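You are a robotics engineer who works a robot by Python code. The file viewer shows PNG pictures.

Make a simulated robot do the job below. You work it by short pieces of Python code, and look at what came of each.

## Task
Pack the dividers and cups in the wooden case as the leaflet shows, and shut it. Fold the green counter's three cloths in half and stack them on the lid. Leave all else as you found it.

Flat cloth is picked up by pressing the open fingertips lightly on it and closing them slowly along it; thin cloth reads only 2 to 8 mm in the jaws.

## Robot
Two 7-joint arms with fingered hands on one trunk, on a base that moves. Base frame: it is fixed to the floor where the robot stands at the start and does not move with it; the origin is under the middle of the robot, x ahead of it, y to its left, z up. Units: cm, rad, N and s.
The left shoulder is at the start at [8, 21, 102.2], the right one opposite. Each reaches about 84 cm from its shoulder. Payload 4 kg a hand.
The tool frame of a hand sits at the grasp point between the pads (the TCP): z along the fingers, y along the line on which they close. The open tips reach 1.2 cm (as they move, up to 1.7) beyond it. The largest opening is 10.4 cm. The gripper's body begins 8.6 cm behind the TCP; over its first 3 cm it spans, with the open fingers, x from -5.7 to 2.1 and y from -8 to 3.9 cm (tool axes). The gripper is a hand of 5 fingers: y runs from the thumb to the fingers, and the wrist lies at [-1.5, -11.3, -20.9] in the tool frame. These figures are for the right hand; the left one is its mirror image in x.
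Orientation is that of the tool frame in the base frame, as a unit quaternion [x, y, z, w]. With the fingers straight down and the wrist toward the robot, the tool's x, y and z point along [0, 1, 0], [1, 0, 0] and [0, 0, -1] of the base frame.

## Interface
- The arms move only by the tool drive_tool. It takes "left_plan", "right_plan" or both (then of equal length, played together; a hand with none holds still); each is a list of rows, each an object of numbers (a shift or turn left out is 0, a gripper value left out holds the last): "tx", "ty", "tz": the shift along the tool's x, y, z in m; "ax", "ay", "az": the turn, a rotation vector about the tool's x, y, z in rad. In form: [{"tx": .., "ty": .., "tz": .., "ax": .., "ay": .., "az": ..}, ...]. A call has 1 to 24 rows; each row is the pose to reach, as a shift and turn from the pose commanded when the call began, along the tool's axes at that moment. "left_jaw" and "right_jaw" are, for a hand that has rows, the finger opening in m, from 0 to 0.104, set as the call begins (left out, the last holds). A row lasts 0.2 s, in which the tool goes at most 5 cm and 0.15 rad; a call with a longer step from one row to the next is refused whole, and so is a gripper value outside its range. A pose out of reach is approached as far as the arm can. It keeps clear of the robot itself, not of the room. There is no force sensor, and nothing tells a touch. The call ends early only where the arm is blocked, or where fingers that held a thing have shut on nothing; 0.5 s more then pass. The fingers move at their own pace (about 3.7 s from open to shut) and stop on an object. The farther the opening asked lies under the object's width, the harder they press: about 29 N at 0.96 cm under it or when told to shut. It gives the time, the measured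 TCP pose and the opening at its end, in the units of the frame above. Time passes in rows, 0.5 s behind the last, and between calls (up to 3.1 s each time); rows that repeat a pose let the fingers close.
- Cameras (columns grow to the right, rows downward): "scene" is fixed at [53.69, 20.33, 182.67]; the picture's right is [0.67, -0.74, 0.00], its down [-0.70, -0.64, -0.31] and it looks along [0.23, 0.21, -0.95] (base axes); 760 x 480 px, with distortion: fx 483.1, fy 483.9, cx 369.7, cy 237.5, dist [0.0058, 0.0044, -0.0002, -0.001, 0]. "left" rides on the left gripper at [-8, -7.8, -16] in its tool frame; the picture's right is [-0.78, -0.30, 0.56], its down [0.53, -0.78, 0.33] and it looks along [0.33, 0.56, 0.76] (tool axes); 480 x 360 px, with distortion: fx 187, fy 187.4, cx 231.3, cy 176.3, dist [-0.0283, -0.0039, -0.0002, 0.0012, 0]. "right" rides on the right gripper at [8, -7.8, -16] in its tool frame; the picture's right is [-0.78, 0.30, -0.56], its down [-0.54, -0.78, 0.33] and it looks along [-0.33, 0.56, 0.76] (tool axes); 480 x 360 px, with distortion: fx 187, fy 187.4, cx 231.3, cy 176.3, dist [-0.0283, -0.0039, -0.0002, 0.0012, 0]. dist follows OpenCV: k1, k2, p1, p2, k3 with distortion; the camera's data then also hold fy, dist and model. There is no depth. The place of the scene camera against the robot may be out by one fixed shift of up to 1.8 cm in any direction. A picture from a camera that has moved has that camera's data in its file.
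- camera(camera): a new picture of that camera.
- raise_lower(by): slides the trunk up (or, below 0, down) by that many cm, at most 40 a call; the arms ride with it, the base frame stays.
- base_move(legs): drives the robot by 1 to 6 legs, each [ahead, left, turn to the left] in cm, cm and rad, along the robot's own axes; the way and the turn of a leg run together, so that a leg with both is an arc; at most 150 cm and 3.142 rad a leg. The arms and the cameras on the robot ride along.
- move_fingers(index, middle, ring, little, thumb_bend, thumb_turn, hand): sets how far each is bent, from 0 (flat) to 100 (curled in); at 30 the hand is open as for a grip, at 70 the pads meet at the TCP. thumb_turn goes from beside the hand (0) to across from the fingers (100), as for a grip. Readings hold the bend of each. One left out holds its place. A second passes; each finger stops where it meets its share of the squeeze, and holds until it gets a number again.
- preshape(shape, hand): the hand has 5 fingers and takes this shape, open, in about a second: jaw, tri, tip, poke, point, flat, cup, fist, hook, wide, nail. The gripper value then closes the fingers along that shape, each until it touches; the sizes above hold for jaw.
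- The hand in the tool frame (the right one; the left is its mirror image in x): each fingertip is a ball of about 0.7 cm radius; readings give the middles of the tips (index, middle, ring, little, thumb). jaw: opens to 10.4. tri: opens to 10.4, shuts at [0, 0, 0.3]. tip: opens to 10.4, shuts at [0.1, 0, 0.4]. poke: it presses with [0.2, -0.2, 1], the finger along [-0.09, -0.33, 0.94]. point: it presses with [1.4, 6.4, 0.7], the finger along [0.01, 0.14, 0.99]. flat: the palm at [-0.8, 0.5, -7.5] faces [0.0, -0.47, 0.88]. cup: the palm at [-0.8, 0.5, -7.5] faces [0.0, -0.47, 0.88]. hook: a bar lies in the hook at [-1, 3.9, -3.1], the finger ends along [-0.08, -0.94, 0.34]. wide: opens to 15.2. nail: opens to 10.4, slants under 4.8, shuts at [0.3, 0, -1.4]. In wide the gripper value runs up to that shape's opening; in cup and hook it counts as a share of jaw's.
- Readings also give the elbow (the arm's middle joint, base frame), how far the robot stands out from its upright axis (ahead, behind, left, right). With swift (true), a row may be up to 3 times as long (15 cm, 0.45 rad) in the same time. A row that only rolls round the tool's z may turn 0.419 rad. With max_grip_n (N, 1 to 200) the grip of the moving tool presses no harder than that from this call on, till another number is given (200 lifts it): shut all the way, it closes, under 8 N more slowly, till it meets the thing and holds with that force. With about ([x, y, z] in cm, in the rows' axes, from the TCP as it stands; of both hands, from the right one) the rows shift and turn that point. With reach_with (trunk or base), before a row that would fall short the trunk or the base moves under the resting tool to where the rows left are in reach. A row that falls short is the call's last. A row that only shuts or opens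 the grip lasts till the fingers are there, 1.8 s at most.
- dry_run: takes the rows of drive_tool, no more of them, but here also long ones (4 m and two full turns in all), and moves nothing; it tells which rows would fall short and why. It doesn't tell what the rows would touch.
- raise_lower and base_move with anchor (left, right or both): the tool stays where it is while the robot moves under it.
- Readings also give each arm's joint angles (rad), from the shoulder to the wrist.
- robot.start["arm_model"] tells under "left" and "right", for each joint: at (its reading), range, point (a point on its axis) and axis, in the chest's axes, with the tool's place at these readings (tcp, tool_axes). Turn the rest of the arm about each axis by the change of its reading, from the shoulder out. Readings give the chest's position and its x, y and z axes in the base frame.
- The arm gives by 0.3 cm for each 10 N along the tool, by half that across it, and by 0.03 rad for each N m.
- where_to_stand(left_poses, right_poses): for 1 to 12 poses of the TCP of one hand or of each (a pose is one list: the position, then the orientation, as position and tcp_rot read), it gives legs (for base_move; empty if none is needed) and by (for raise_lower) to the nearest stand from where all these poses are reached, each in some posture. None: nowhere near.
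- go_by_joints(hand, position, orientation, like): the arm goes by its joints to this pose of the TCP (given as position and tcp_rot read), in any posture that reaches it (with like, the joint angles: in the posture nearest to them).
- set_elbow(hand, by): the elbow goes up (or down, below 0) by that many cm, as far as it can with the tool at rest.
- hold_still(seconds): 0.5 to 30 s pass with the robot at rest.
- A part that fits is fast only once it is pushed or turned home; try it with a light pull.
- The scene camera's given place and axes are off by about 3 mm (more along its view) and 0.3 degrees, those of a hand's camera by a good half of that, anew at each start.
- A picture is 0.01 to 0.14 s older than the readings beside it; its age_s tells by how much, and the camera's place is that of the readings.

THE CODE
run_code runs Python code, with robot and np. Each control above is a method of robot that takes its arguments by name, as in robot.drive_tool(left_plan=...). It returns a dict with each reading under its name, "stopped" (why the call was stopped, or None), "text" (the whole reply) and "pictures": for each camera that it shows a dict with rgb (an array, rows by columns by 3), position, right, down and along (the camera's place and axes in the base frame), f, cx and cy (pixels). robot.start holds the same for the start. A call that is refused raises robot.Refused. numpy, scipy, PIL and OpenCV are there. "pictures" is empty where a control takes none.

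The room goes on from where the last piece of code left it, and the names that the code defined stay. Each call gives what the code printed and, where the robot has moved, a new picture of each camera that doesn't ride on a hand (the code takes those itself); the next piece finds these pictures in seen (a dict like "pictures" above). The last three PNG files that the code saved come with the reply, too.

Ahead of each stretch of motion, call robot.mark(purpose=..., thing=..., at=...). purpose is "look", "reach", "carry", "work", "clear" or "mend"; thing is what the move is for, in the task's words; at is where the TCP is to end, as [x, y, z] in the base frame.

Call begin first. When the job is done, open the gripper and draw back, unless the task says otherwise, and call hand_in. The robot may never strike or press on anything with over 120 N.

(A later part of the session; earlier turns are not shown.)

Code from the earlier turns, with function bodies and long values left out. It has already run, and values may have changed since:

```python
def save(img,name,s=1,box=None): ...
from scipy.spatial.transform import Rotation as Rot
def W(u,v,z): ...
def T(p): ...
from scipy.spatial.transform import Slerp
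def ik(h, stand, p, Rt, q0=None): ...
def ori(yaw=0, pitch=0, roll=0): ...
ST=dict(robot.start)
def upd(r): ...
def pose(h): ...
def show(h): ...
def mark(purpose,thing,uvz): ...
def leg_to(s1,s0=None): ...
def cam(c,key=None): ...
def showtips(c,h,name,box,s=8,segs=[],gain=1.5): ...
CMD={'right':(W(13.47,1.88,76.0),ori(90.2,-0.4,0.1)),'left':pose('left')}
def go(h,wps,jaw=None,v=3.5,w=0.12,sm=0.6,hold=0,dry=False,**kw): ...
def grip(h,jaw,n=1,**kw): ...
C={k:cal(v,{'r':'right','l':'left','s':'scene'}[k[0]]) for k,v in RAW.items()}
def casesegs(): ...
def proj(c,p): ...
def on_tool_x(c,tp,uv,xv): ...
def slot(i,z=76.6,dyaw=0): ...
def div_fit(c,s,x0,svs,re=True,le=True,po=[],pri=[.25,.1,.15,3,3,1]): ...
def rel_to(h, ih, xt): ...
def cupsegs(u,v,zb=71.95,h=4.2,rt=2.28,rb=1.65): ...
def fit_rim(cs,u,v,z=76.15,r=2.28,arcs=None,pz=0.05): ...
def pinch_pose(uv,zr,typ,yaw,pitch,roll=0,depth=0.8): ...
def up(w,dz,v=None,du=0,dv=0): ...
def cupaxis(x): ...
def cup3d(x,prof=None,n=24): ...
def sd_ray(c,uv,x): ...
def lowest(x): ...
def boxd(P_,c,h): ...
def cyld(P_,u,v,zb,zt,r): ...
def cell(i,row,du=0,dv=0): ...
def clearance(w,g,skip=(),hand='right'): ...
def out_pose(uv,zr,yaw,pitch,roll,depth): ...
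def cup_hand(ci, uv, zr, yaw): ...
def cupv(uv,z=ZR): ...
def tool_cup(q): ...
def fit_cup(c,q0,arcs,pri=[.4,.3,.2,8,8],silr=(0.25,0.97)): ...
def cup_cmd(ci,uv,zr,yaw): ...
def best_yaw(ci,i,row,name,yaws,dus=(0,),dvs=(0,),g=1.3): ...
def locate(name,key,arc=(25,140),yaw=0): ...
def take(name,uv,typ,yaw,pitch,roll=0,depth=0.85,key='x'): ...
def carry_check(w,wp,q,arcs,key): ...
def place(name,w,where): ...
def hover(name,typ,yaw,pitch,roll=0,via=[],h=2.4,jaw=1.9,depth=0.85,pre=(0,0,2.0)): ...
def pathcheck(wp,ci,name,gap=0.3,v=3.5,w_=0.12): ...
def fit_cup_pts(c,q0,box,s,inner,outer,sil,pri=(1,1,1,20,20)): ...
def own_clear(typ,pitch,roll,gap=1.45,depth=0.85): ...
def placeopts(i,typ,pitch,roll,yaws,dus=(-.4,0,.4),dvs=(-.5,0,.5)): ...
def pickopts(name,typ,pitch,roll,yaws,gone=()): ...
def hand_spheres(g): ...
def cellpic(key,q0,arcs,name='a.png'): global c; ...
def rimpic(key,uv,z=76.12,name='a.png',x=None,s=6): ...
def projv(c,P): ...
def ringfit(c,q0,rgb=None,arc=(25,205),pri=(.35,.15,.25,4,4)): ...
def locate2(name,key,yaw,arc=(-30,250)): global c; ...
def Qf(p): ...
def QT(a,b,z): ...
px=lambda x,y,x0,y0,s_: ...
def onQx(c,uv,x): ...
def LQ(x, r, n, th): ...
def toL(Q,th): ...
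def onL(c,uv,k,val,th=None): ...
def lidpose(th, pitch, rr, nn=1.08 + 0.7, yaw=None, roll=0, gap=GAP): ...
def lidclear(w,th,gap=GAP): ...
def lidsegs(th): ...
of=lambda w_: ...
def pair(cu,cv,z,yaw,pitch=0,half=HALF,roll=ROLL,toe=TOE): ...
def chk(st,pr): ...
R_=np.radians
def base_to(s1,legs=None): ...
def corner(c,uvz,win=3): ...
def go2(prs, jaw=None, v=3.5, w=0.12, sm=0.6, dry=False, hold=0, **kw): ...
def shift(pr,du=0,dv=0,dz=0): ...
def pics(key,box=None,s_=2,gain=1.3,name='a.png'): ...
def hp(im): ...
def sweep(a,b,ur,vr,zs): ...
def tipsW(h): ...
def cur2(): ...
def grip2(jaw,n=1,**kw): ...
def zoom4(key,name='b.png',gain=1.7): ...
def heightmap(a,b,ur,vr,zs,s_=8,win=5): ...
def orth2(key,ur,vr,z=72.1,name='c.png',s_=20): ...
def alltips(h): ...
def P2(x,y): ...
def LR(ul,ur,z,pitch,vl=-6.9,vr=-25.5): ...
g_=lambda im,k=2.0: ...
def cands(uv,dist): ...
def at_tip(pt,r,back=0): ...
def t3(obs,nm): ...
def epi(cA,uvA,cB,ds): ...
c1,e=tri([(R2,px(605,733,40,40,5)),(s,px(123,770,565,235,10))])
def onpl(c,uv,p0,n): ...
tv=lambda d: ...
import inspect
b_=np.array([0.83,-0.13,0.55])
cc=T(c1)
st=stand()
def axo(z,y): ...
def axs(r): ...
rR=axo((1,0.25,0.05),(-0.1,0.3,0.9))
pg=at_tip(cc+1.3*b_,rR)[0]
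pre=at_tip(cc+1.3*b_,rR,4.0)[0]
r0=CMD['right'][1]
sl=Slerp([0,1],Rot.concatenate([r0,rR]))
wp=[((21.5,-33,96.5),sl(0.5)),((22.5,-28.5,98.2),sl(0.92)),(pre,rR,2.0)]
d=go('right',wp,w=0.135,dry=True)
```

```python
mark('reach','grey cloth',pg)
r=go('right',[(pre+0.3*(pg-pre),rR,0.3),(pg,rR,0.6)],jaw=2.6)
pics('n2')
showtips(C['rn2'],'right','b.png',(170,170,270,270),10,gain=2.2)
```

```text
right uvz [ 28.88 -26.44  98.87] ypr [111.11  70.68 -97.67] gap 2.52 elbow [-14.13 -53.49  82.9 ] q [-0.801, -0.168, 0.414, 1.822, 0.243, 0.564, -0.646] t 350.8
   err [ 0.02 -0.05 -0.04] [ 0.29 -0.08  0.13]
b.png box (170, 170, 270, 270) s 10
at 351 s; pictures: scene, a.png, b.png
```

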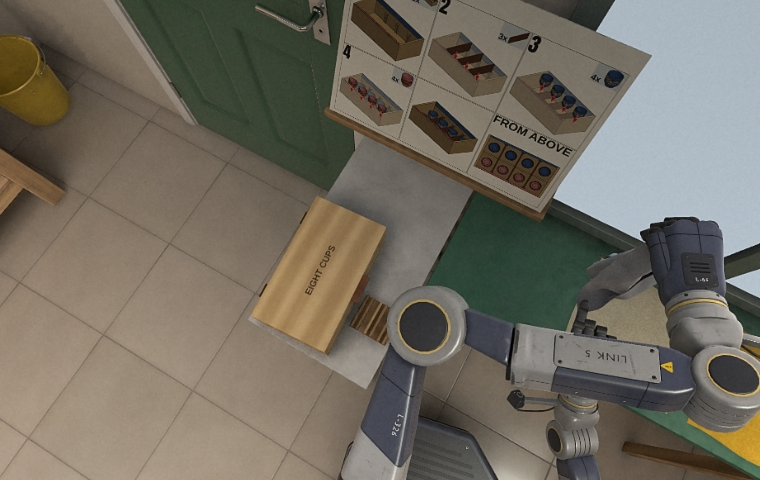

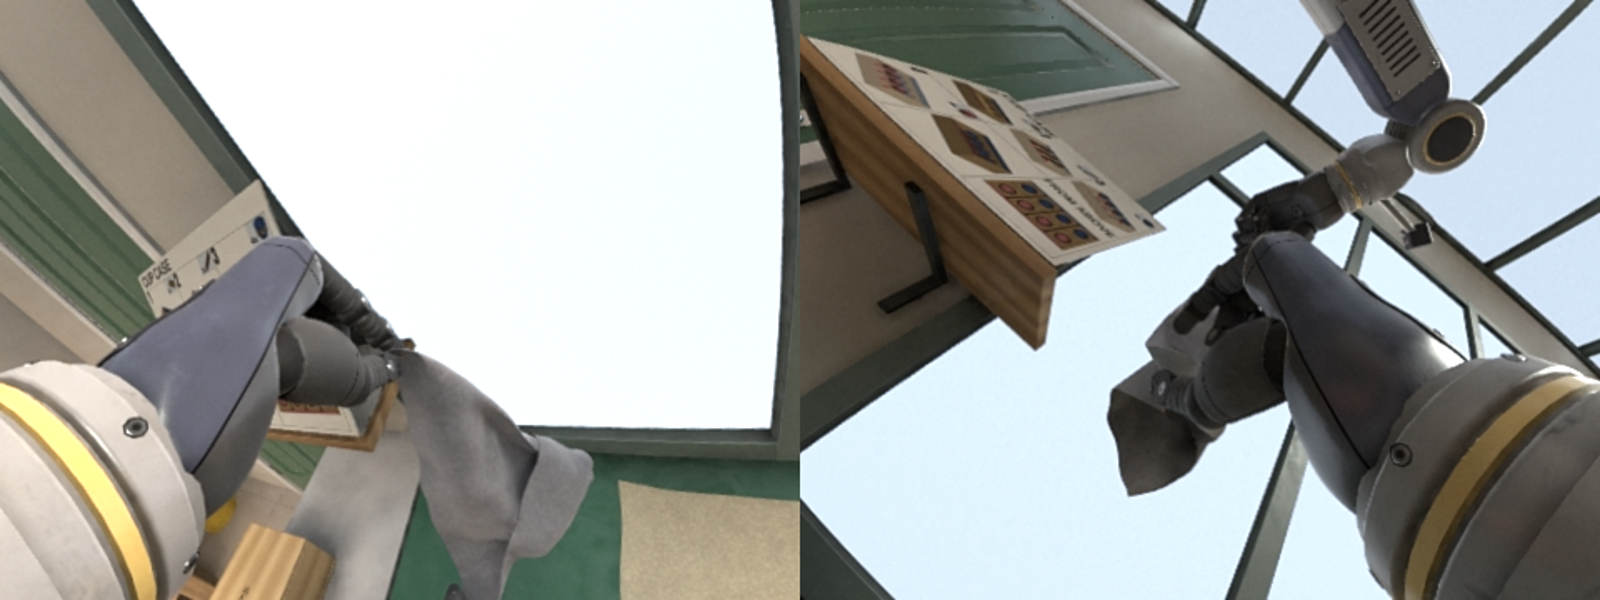

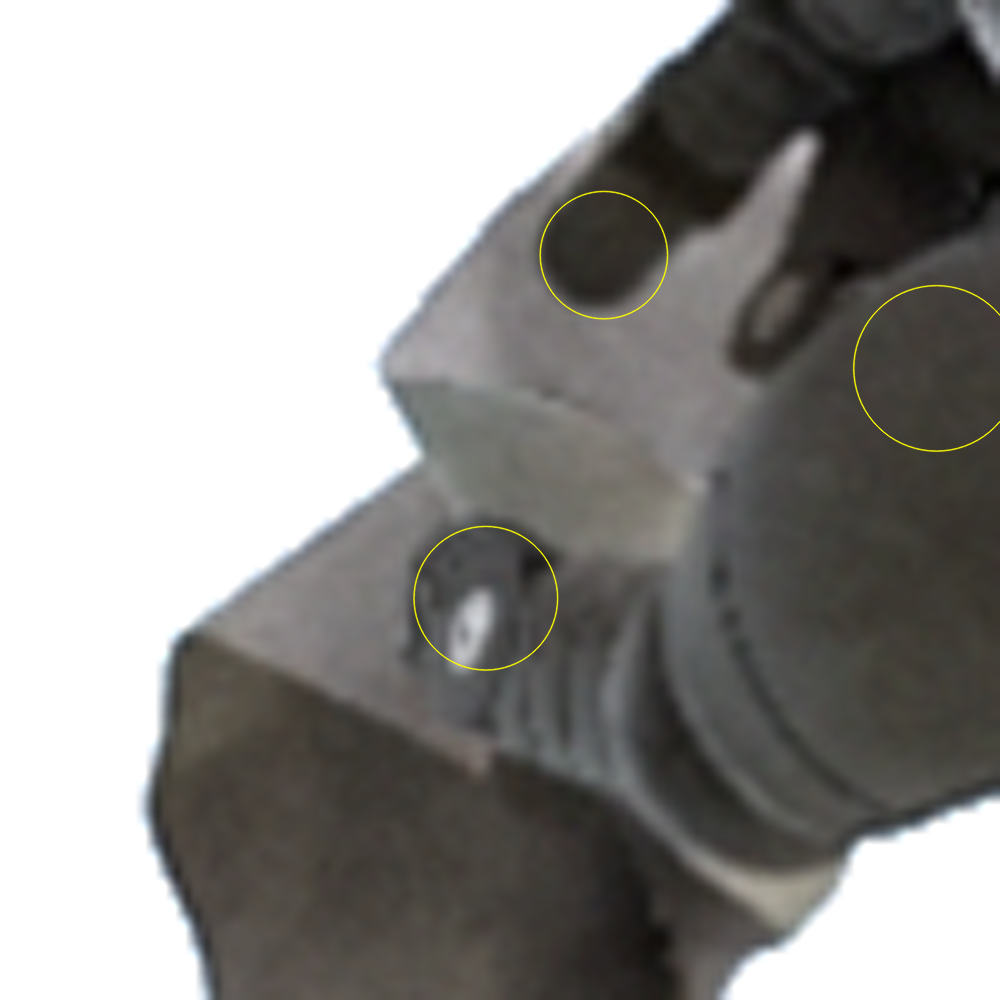

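```python
mark('work','grey cloth',pg)
r=grip('right',0,2,max_grip_n=9)
pics('n3')
showtips(C['rn3'],'right','b.png',(170,170,270,270),10,gain=2.2)
print(ST['right_opening'] if 'right_opening' in ST else '', [k for k in ST])
```

```text
right uvz [ 28.86 -26.43  98.92] ypr [111.11  70.68 -97.67] gap 0.0 elbow [-14.13 -53.49  82.9 ] q [-0.801, -0.168, 0.412, 1.822, 0.244, 0.564, -0.648] t 353.1
   err [ 0.   -0.04  0.01] [ 0.29 -0.08  0.13]
b.png box (170, 170, 270, 270) s 10
 ['stopped', 'text', 'time_s', 'left_position', 'left_tcp_rot', 'left_finger_gap', 'left_shape', 'left_bend', 'left_fingertips', 'left_joint angles', 'left_elbow', 'right_position', 'right_tcp_rot', 'right_finger_gap', 'right_shape', 'right_bend', 'right_fingertips', 'right_joint angles', 'right_elbow', 'trunk travel left (down, up)', 'robot x, y, heading', 'stands out', 'chest position', 'chest axes', 'pictures', 'arm_model', "right joints allow a turn about the tool's z of", 'taken', "left joints allow a turn about the tool's z of", 'stopped in row 4 (left hand)', 'stopped in row 5 (right hand)', 'stopped in row 2 (right hand)', 'stopped in row 6 (right hand)']
at 354 s; pictures: scene, a.png, b.png
```

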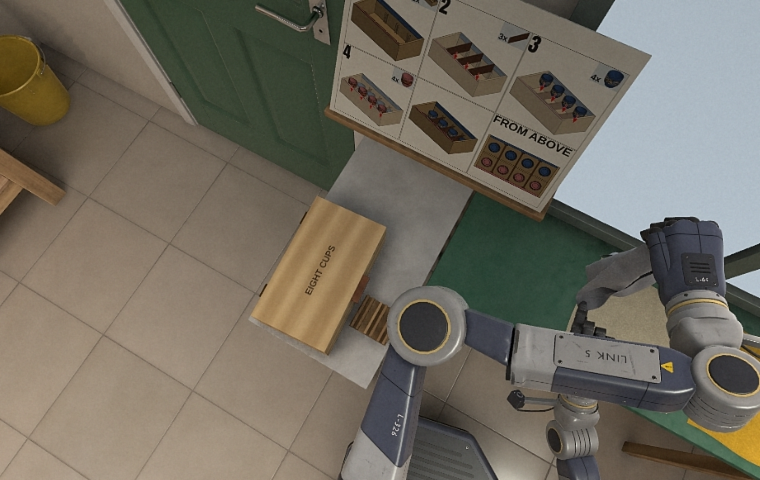

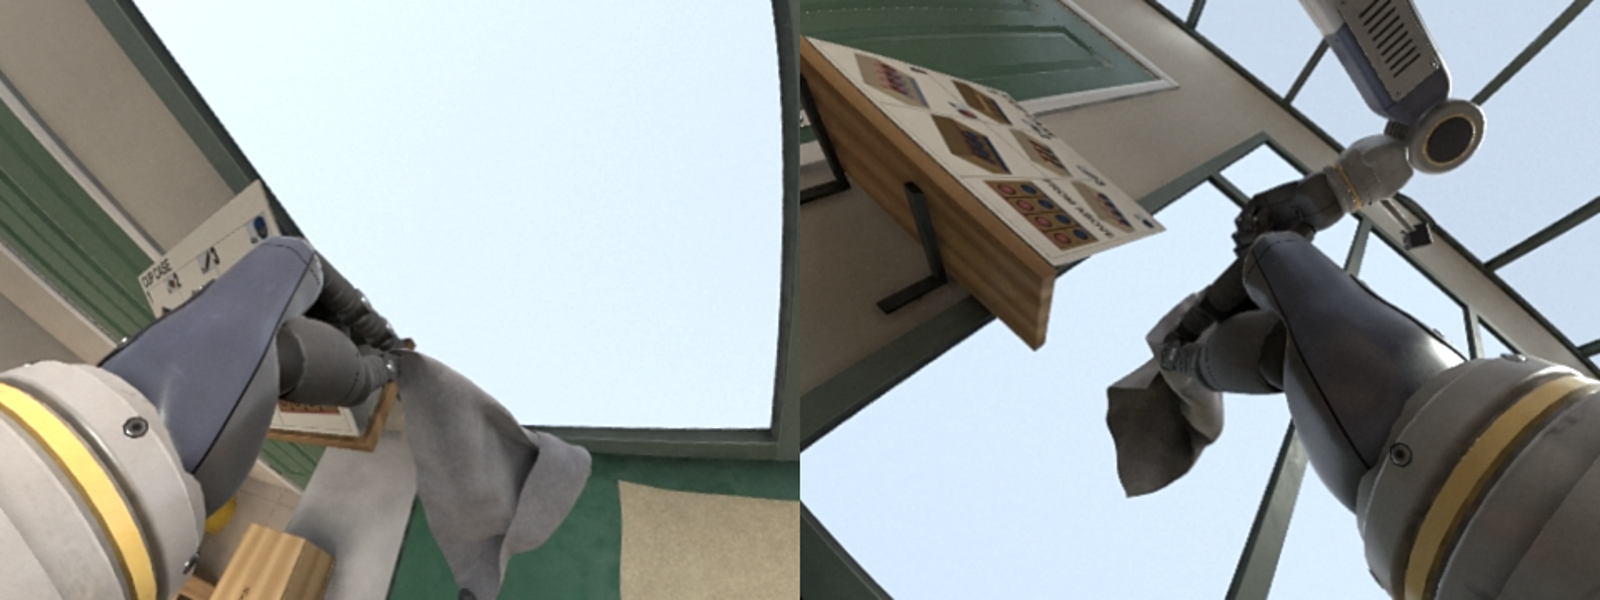

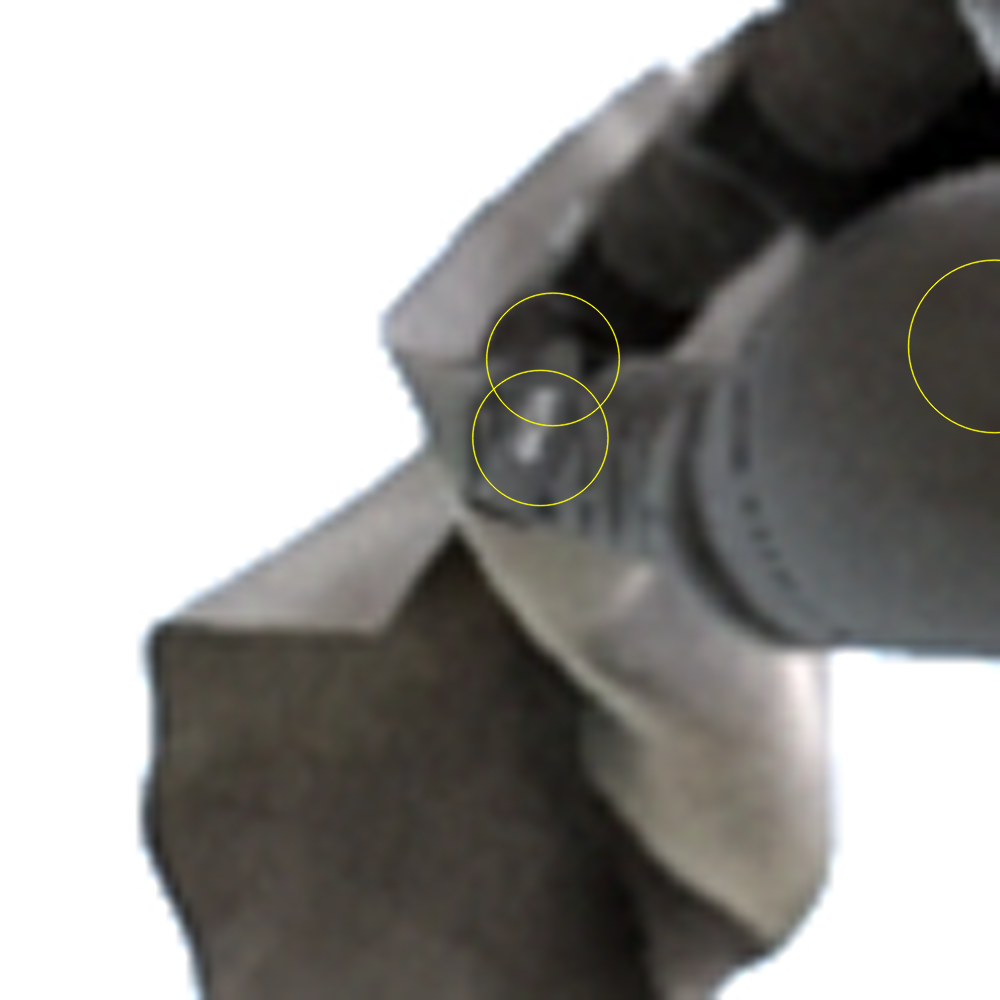

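```python
def ltw(zz,tw): return axo(zz,(0,0,1))*Rot.from_euler('z',-tw,degrees=True)
print(axs(CMD['left'][1]).round(2))
cu=cur2()
for tw in (120,150,175):
  for zz in [(0.7,0.05,-0.7),(0.55,-0.1,-0.83),(0.85,0.0,-0.5)]:
    rL=ltw(zz,tw);rRt=ori(40,45,0)
    sL=Slerp([0,1],Rot.concatenate([cu['left'][1],rL]));sR=Slerp([0,1],Rot.concatenate([cu['right'][1],rRt]))
    pL=np.array([21,-15,110.]);pR=np.array([31,-34,110.])
    qq=np.array(ST['left_joint angles']);m=[]
    for s in np.linspace(0,1,9):
        e=ik('left',st,W(*(cu['left'][0]*(1-s)+pL*s)),sL(s),qq);qq=e[1];m.append(round(float(e[3]),2) if e[0]<0.3 else -round(float(e[0]),1))
    print(tw,zz,m,qq.round(1),e[2].round(0))
    go2([{'left':(pL,rL),'right':(pR,rRt)}],dry=True)
```

```text
[[-0.39  0.91 -0.15]
 [ 0.76  0.41  0.5 ]
 [ 0.52  0.08 -0.85]]
120 (0.7, 0.05, -0.7) [0.59, 0.63, 0.58, 0.53, 0.48, 0.43, 0.38, 0.34, 0.31] [-1.5  1.5  0.9  1.6 -2.  -1.7  1.9] [-11. -36. 109.]
DRY 16 rows: every row is in reach
120 (0.55, -0.1, -0.83) [0.59, 0.62, 0.57, 0.52, 0.47, 0.42, 0.38, 0.34, 0.31] [-1.4  1.6  0.9  1.6 -2.  -1.7  1.5] [-10. -36. 112.]
DRY 14 rows: every row is in reach
120 (0.85, 0.0, -0.5) [0.59, 0.64, 0.61, 0.57, 0.53, 0.49, 0.45, 0.41, 0.37] [-1.5  1.3  0.7  1.9 -1.7 -1.6  1.9] [-12. -34. 101.]
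DRY 16 rows: every row is in reach
150 (0.7, 0.05, -0.7) [0.59, 0.61, 0.54, 0.47, 0.4, 0.33, 0.28, 0.24, 0.21] [-1.4  1.7  1.   1.6 -2.  -1.8  2.3] [ -9. -36. 116.]
DRY 21 rows: every row is in reach
150 (0.55, -0.1, -0.83) [0.59, 0.6, 0.53, 0.45, 0.37, 0.3, 0.24, 0.19, 0.15] [-1.3  1.8  1.1  1.5 -2.  -1.9  2. ] [ -8. -34. 119.]
DRY 19 rows: every row is in reach
150 (0.85, 0.0, -0.5) [0.59, 0.62, 0.58, 0.52, 0.47, 0.43, 0.39, 0.36, 0.33] [-1.5  1.6  0.9  1.8 -1.8 -1.7  2.2] [-12. -36. 111.]
DRY 20 rows: every row is in reach
175 (0.7, 0.05, -0.7) [0.59, 0.59, 0.5, 0.41, 0.32, 0.25, 0.2, 0.16, 0.13] [-1.3  1.9  1.1  1.5 -1.9 -1.9  2.6] [ -8. -34. 120.]
DRY 24 rows: left hand would fall short: row 21, 22, 23, 24 (row 21: the arm would meet the robot's body; short by 0.4 cm and 0.052 rad; another posture of the arm reaches the last pose; with reach_with the robot looks for a place from which the rows are in reach)
175 (0.55, -0.1, -0.83) [0.59, 0.58, 0.48, 0.37, 0.27, 0.19, 0.12, 0.07, 0.04] [-1.2  1.9  1.2  1.4 -2.  -2.   2.4] [ -5. -32. 123.]
DRY 22 rows: left hand would fall short: row 16, 17, 18, 19, 20, 21, 22 (row 16: the arm would meet the robot's body; short by 0.4 cm and 0.052 rad; the last pose is in reach with the trunk moved by 5.0 cm; with reach_with the robot looks for a place from which the rows are in reach)
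175 (0.85, 0.0, -0.5) [0.59, 0.61, 0.54, 0.47, 0.41, 0.37, 0.33, 0.3, 0.28] [-1.5  1.7  1.   1.8 -1.7 -1.7  2.5] [-11. -36. 116.]
DRY 24 rows: every row is in reach
at 354 s; pictures: scene
```

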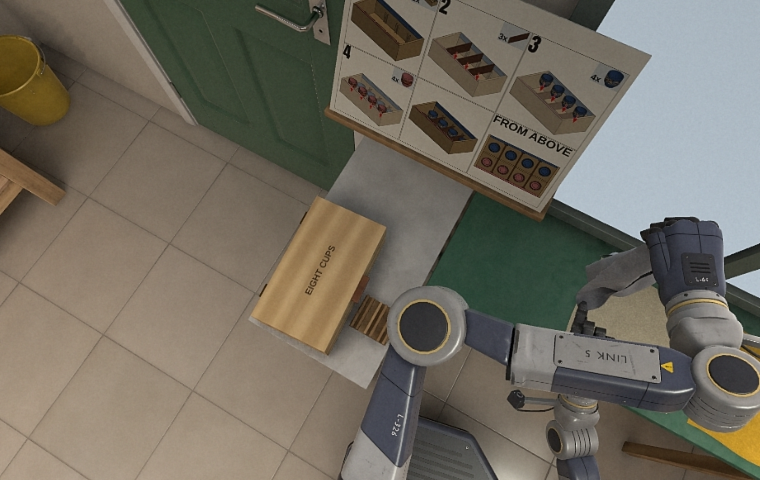

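```python
rL=ltw((0.8,0.0,-0.6),125);rRt=ori(38,45,0)
pL=np.array([21,-15,110.]);pR=np.array([31,-34,110.])
mark('carry','grey cloth',pR)
r=go2([{'left':(pL,rL),'right':(pR,rRt)}])
pics('n4')
c=cam('scene','sn4');save(g_(c['rgb'],1.3),'b.png',3,(360,160,760,480))
```

```text
left uvz [ 20.89 -15.19 109.99] ypr [112.7  -27.02 -47.69] gap 0.0 elbow [ -6.64 -32.15 100.8 ] q [-1.297, 1.241, 0.553, 1.775, -1.625, -1.922, 1.855] t 360.2
   err [-0.11 -0.19 -0.01] [-0.14 -0.13  0.27]
right uvz [ 30.98 -34.1  110.  ] ypr [38.02 44.9  -0.15] gap 0.0 elbow [  7.47 -39.34  89.2 ] q [-0.208, 0.757, 0.518, 2.187, 0.532, -1.681, -0.442] t 360.2
   err [-0.02 -0.1   0.  ] [ 0.1  -0.14 -0.01]
at 362 s; pictures: scene, a.png, b.png
```

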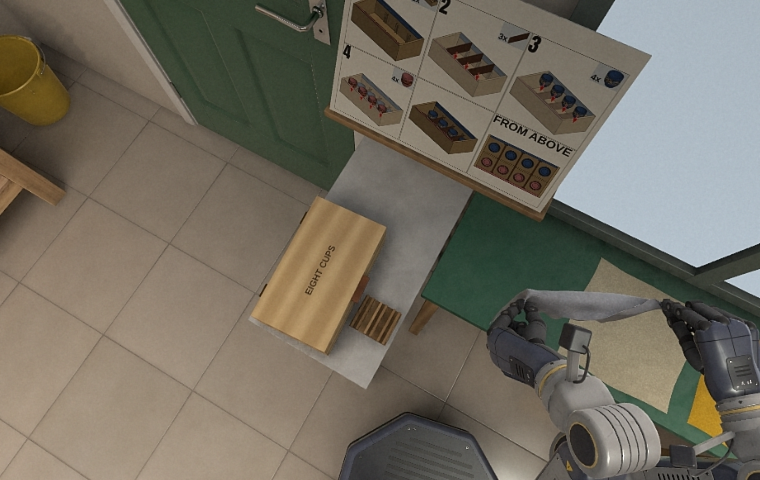

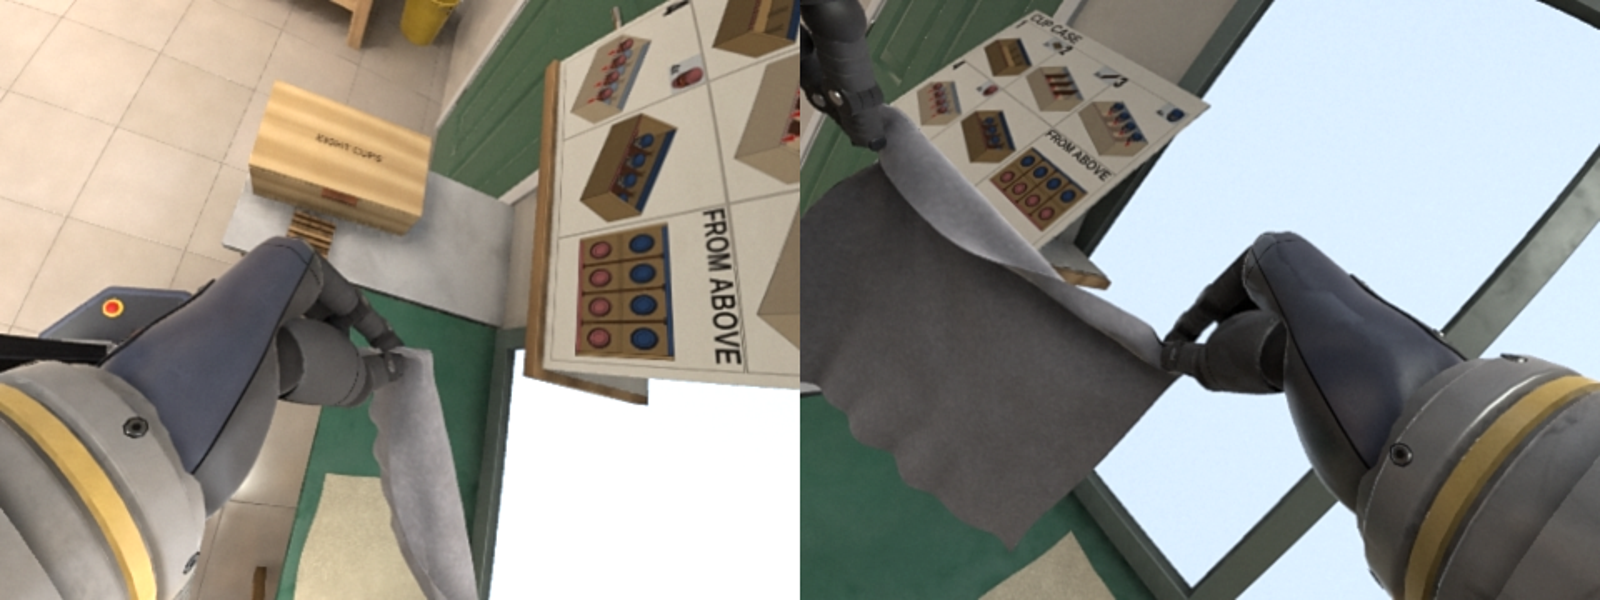

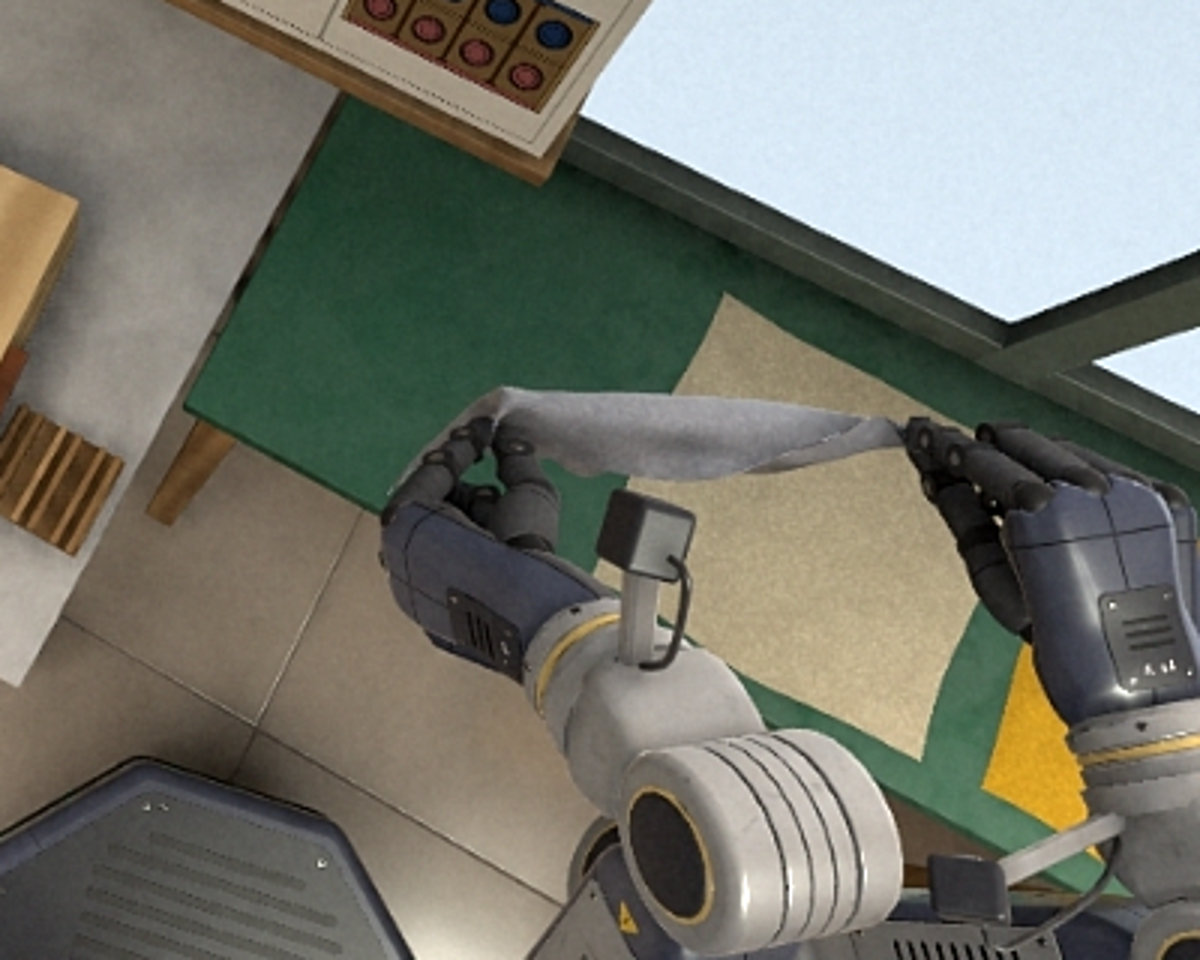

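```python
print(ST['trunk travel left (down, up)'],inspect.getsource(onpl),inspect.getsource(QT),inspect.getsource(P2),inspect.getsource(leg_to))
def Lq(x,y,z): 
    a=R_(3.54);return np.array([15.87+x*np.cos(a)-y*np.sin(a),20.13+x*np.sin(a)+y*np.cos(a),z])
Rz=lambda d:Rot.from_euler('z',d,degrees=True)
def lay_pair(y,z,zz,tw,pr,half=11.4,x0=0,yr=8):
    return {'left':(Lq(x0-half,y,z),ltw(zz,tw)),'right':(Lq(x0+half,y,z),ori(93.5+yr,pr,0))}
for stt in [(-21.8,-29.2,60,112.2),(-21.8,-29.2,60,122),(-21.8,-29.2,70,112.2),(-12,-31,65,112.2),(-12,-31,65,120)]:
    s4=np.array([stt[0],stt[1],R_(stt[2]),stt[3]]);print(stt)
    for pr in [lay_pair(-6.6,107,(0.45,0.66,-0.6),125,45),lay_pair(7.5,92,(0.45,0.66,-0.6),135,45),lay_pair(-5.3,83.5,(0.5,0.5,-0.7),150,45)]:
        chk(s4,pr)
save(g_(C['rn4']['rgb'],1.8),'b.png',4,(0,30,280,360))
```

```text
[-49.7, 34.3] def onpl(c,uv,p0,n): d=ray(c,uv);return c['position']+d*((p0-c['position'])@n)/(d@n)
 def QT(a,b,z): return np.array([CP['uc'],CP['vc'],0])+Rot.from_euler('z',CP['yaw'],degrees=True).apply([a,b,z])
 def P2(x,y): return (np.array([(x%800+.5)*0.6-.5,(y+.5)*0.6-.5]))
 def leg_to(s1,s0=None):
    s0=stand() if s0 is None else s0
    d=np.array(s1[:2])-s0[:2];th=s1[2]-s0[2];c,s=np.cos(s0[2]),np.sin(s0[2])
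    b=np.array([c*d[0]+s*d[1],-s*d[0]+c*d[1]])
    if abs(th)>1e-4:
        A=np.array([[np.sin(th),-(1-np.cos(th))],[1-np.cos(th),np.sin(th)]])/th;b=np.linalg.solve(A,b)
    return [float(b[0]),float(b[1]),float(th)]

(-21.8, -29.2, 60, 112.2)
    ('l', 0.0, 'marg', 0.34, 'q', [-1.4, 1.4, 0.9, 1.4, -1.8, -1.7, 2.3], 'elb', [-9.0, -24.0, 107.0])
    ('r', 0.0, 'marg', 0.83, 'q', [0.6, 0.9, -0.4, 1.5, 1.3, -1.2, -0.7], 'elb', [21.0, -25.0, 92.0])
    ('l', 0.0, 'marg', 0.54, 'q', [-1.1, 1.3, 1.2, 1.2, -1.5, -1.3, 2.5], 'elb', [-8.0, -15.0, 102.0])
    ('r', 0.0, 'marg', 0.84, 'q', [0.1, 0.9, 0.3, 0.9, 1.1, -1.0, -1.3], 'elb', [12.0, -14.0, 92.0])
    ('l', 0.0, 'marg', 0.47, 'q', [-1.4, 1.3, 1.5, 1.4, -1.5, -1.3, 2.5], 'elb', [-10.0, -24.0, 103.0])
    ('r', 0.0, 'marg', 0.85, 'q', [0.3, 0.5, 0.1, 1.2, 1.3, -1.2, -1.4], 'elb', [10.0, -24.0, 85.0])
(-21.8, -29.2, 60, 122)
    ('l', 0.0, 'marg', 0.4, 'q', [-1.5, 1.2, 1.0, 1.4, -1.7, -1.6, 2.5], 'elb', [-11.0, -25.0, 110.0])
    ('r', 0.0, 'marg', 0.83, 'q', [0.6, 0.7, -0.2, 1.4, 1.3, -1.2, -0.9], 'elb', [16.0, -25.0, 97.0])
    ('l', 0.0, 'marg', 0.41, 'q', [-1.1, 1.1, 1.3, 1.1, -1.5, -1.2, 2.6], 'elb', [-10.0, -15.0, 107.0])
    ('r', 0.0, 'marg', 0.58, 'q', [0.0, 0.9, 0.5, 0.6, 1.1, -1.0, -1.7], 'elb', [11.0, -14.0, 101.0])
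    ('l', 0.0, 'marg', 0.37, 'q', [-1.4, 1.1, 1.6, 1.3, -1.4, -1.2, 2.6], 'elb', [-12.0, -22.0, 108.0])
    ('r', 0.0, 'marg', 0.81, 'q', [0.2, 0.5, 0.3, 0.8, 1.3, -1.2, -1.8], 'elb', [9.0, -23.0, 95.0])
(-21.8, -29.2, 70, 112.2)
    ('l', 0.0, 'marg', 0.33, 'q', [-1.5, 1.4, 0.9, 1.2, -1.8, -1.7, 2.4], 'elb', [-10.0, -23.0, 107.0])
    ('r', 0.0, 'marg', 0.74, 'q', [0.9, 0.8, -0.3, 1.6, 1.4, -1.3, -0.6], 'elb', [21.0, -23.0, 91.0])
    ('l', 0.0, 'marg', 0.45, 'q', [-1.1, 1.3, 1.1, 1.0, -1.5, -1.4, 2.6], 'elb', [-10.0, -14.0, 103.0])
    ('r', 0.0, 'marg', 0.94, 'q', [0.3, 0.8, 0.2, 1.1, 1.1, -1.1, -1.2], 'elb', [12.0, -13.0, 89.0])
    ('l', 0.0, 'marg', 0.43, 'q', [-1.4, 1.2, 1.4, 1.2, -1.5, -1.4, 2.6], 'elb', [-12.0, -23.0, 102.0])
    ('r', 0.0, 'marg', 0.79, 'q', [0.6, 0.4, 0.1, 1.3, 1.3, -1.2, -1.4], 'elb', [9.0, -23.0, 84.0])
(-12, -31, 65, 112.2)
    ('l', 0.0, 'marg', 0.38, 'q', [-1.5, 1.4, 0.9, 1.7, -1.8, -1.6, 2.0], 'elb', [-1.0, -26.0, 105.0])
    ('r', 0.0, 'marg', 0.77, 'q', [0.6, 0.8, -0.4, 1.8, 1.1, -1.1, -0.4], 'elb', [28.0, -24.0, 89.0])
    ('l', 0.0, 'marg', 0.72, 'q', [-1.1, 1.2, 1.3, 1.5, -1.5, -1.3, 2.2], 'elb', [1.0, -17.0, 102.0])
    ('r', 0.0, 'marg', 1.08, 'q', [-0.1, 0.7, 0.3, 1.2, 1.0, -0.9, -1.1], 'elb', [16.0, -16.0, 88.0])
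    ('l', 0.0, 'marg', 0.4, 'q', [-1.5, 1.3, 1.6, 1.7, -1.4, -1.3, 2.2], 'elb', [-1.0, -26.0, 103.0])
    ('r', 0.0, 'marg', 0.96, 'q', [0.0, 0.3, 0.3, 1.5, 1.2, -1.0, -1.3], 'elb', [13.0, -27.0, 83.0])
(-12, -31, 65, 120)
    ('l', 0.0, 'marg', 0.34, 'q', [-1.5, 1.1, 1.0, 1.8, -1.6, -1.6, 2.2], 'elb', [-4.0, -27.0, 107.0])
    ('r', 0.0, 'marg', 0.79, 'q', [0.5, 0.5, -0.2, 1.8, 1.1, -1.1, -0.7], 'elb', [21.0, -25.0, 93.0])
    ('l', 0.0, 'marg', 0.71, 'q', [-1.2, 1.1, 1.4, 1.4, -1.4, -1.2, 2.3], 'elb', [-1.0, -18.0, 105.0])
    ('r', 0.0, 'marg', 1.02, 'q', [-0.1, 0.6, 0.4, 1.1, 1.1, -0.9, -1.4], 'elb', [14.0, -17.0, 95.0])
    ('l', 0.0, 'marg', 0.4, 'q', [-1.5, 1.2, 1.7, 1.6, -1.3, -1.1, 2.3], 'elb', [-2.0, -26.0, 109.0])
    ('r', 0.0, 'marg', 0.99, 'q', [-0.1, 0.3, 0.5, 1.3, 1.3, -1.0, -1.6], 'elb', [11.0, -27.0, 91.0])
at 362 s; pictures: b.png
```

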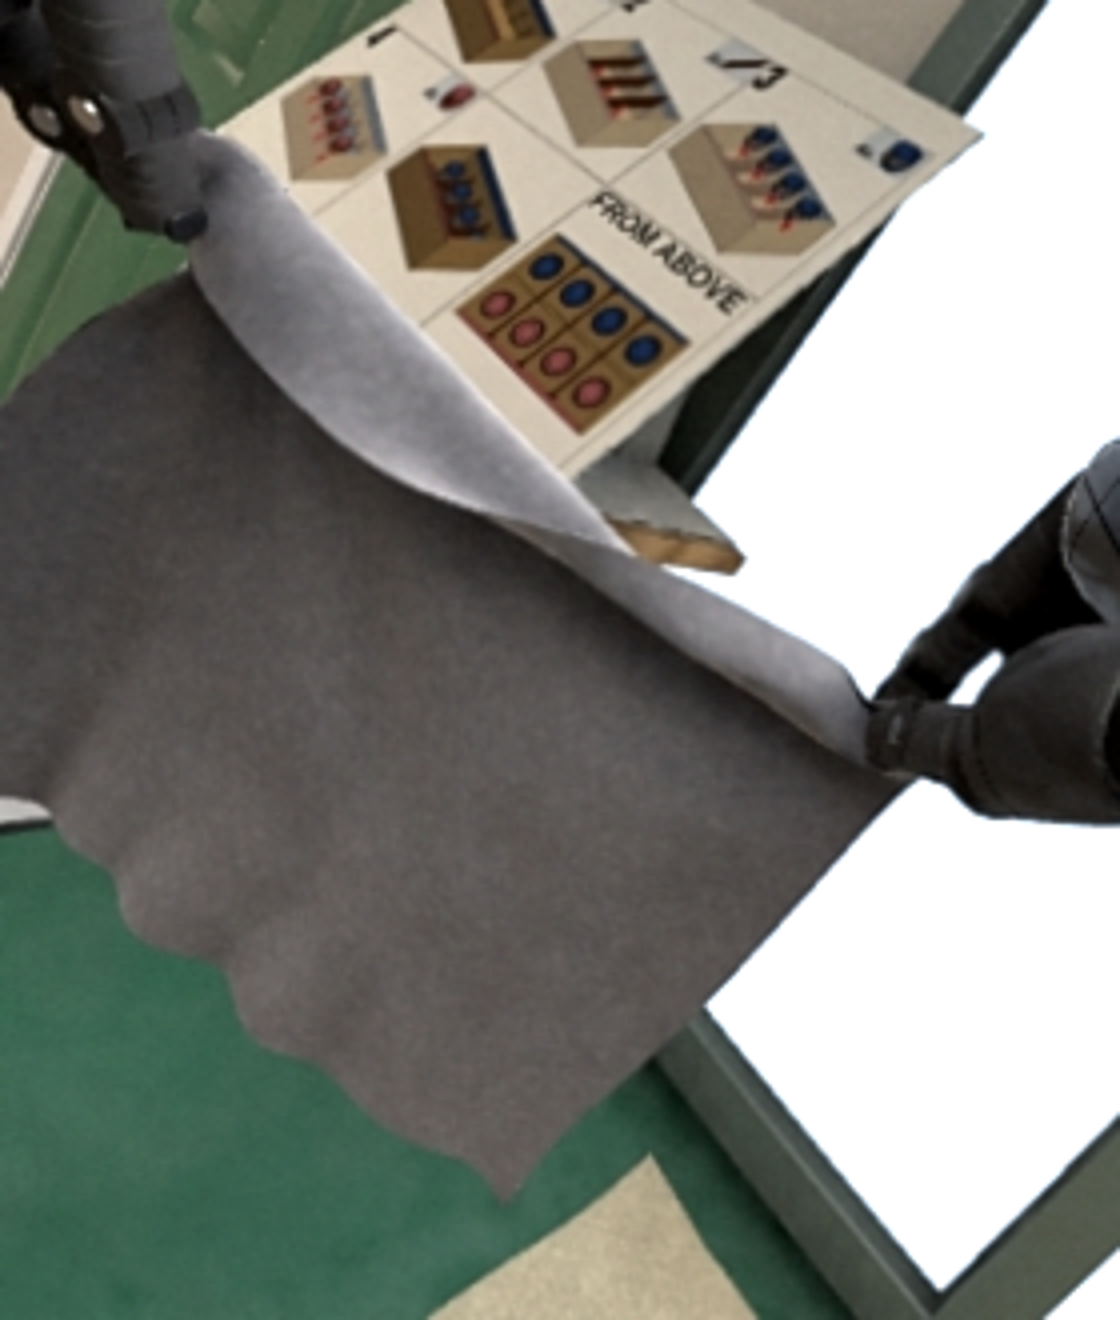

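```python
cR=C['rn4'];pl_,pr_=pose('left')[0],pose('right')[0]
dd=(pl_-pr_);dd/=np.linalg.norm(dd);nn=np.cross(dd,[0,0,1.])
for nm,xy in [('BR',(507,1203)),('b2',(330,1075)),('b3',(228,965)),('b4',(50,815))]:
    p=onpl(cR,px(xy[0],xy[1],0,30,4),pr_+nn*0.8,nn);print(nm,T(p),((p-pr_)@dd).round(1))
mark('carry','grey cloth',(17,7,110))
r=base_to(None,legs=[[0,0,R_(50)]])
pics('n5')
c=cam('scene','sn5');save(g_(c['rgb'],1.3),'b.png',3,(200,140,600,480))
```

```text
BR [ 31.69 -33.72  88.84] 0.0
b2 [ 28.49 -27.73  90.09] 6.8
b3 [ 26.54 -24.08  91.84] 10.9
b4 [ 23.64 -18.65  93.14] 17.1
None [-21.91 -29.05   1.08 112.17] 61.830547077096945
left uvz [ -5.03  12.72 109.99] ypr [162.41 -27.04 -47.81] gap 0.0 elbow [ -9.82 -19.25 100.8 ] q [-1.295, 1.239, 0.552, 1.773, -1.623, -1.922, 1.857] t 364.5
right uvz [ 15.9    8.19 110.03] ypr [87.82 44.86 -0.32] gap 0.0 elbow [  4.7  -13.17  89.2 ] q [-0.208, 0.759, 0.517, 2.187, 0.531, -1.681, -0.442] t 364.5
at 366 s; pictures: scene, a.png, b.png
```

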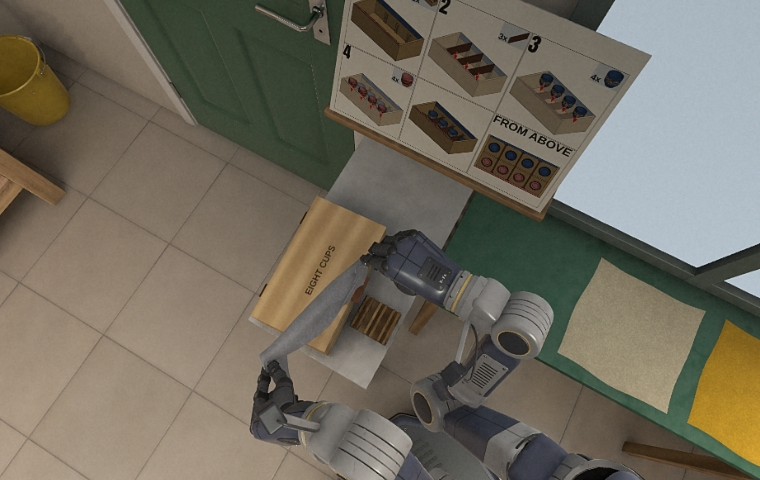

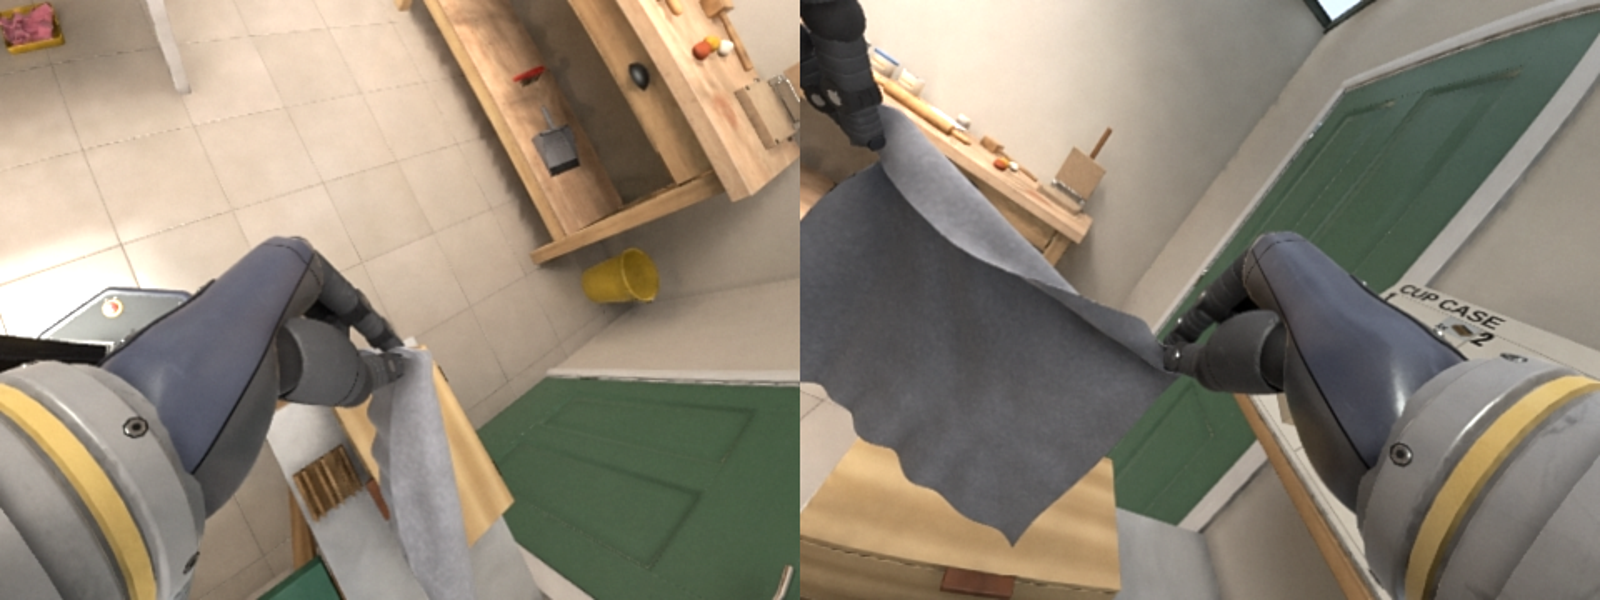

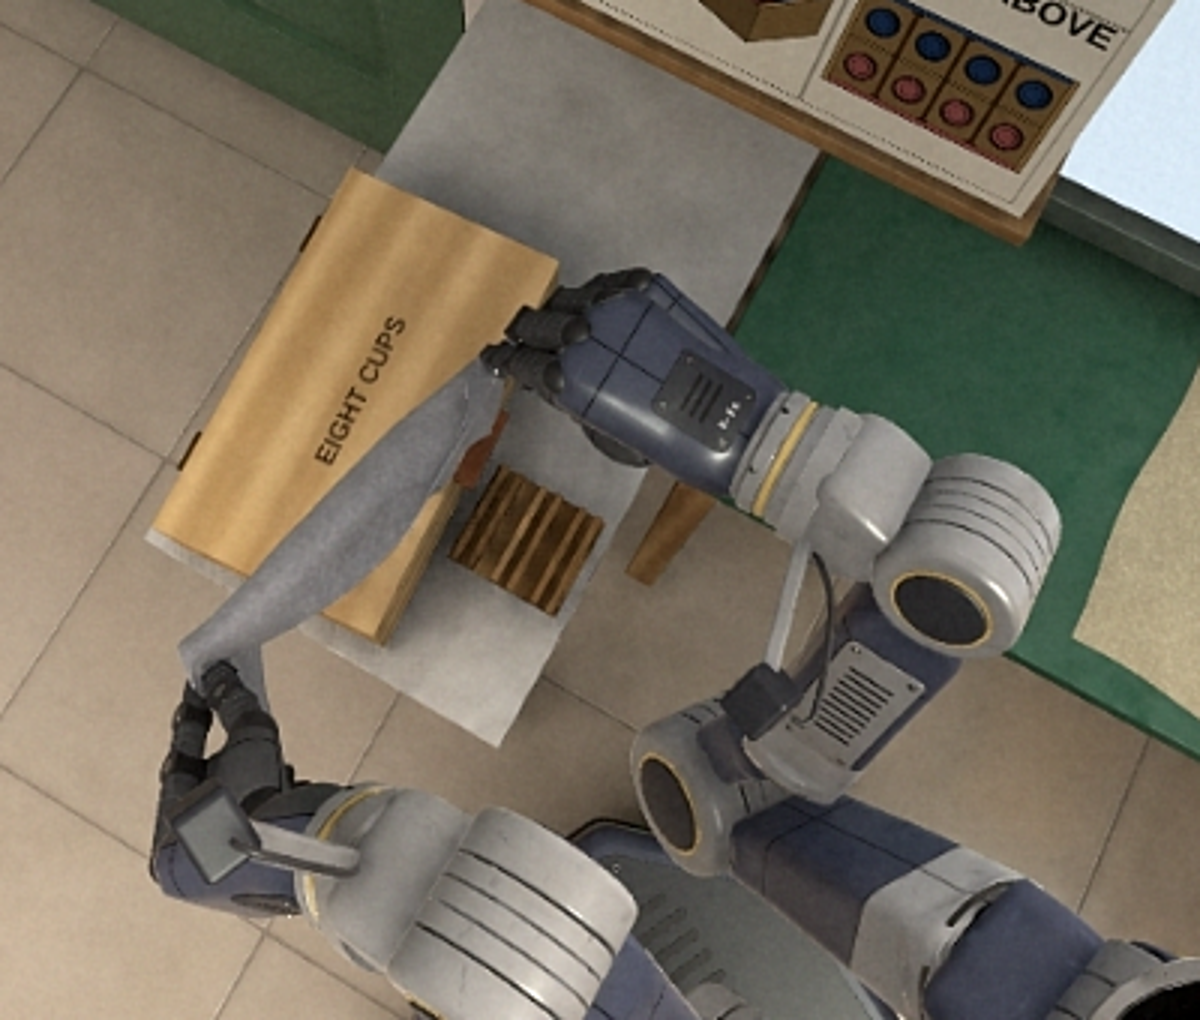

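```python
save(g_(C['sn5']['rgb'],1.6),'a.png',9,(250,240,390,390))
save(g_(C['rn5']['rgb'],1.6),'b.png',4,(0,30,280,360))
save(g_(C['ln5']['rgb'],1.3),'c.png',7,(190,190,320,360))
```

```text
Traceback (most recent call last):
  File "code172", line 2, in <module>
    save(g_(C['sn5']['rgb'],1.6),'a.png',9,(250,240,390,390))
            ~^^^^^^^
KeyError: 'sn5'
at 366 s; pictures: none, as the robot has not moved
```

```python
C['sn5']=cam('scene','sn5')
save(g_(C['sn5']['rgb'],1.6),'a.png',9,(250,240,390,390))
save(g_(C['rn5']['rgb'],1.6),'b.png',4,(0,30,280,360))
save(g_(C['ln5']['rgb'],1.3),'c.png',7,(190,190,320,360))
```

```text
at 366 s; pictures: a.png, b.png, c.png
```

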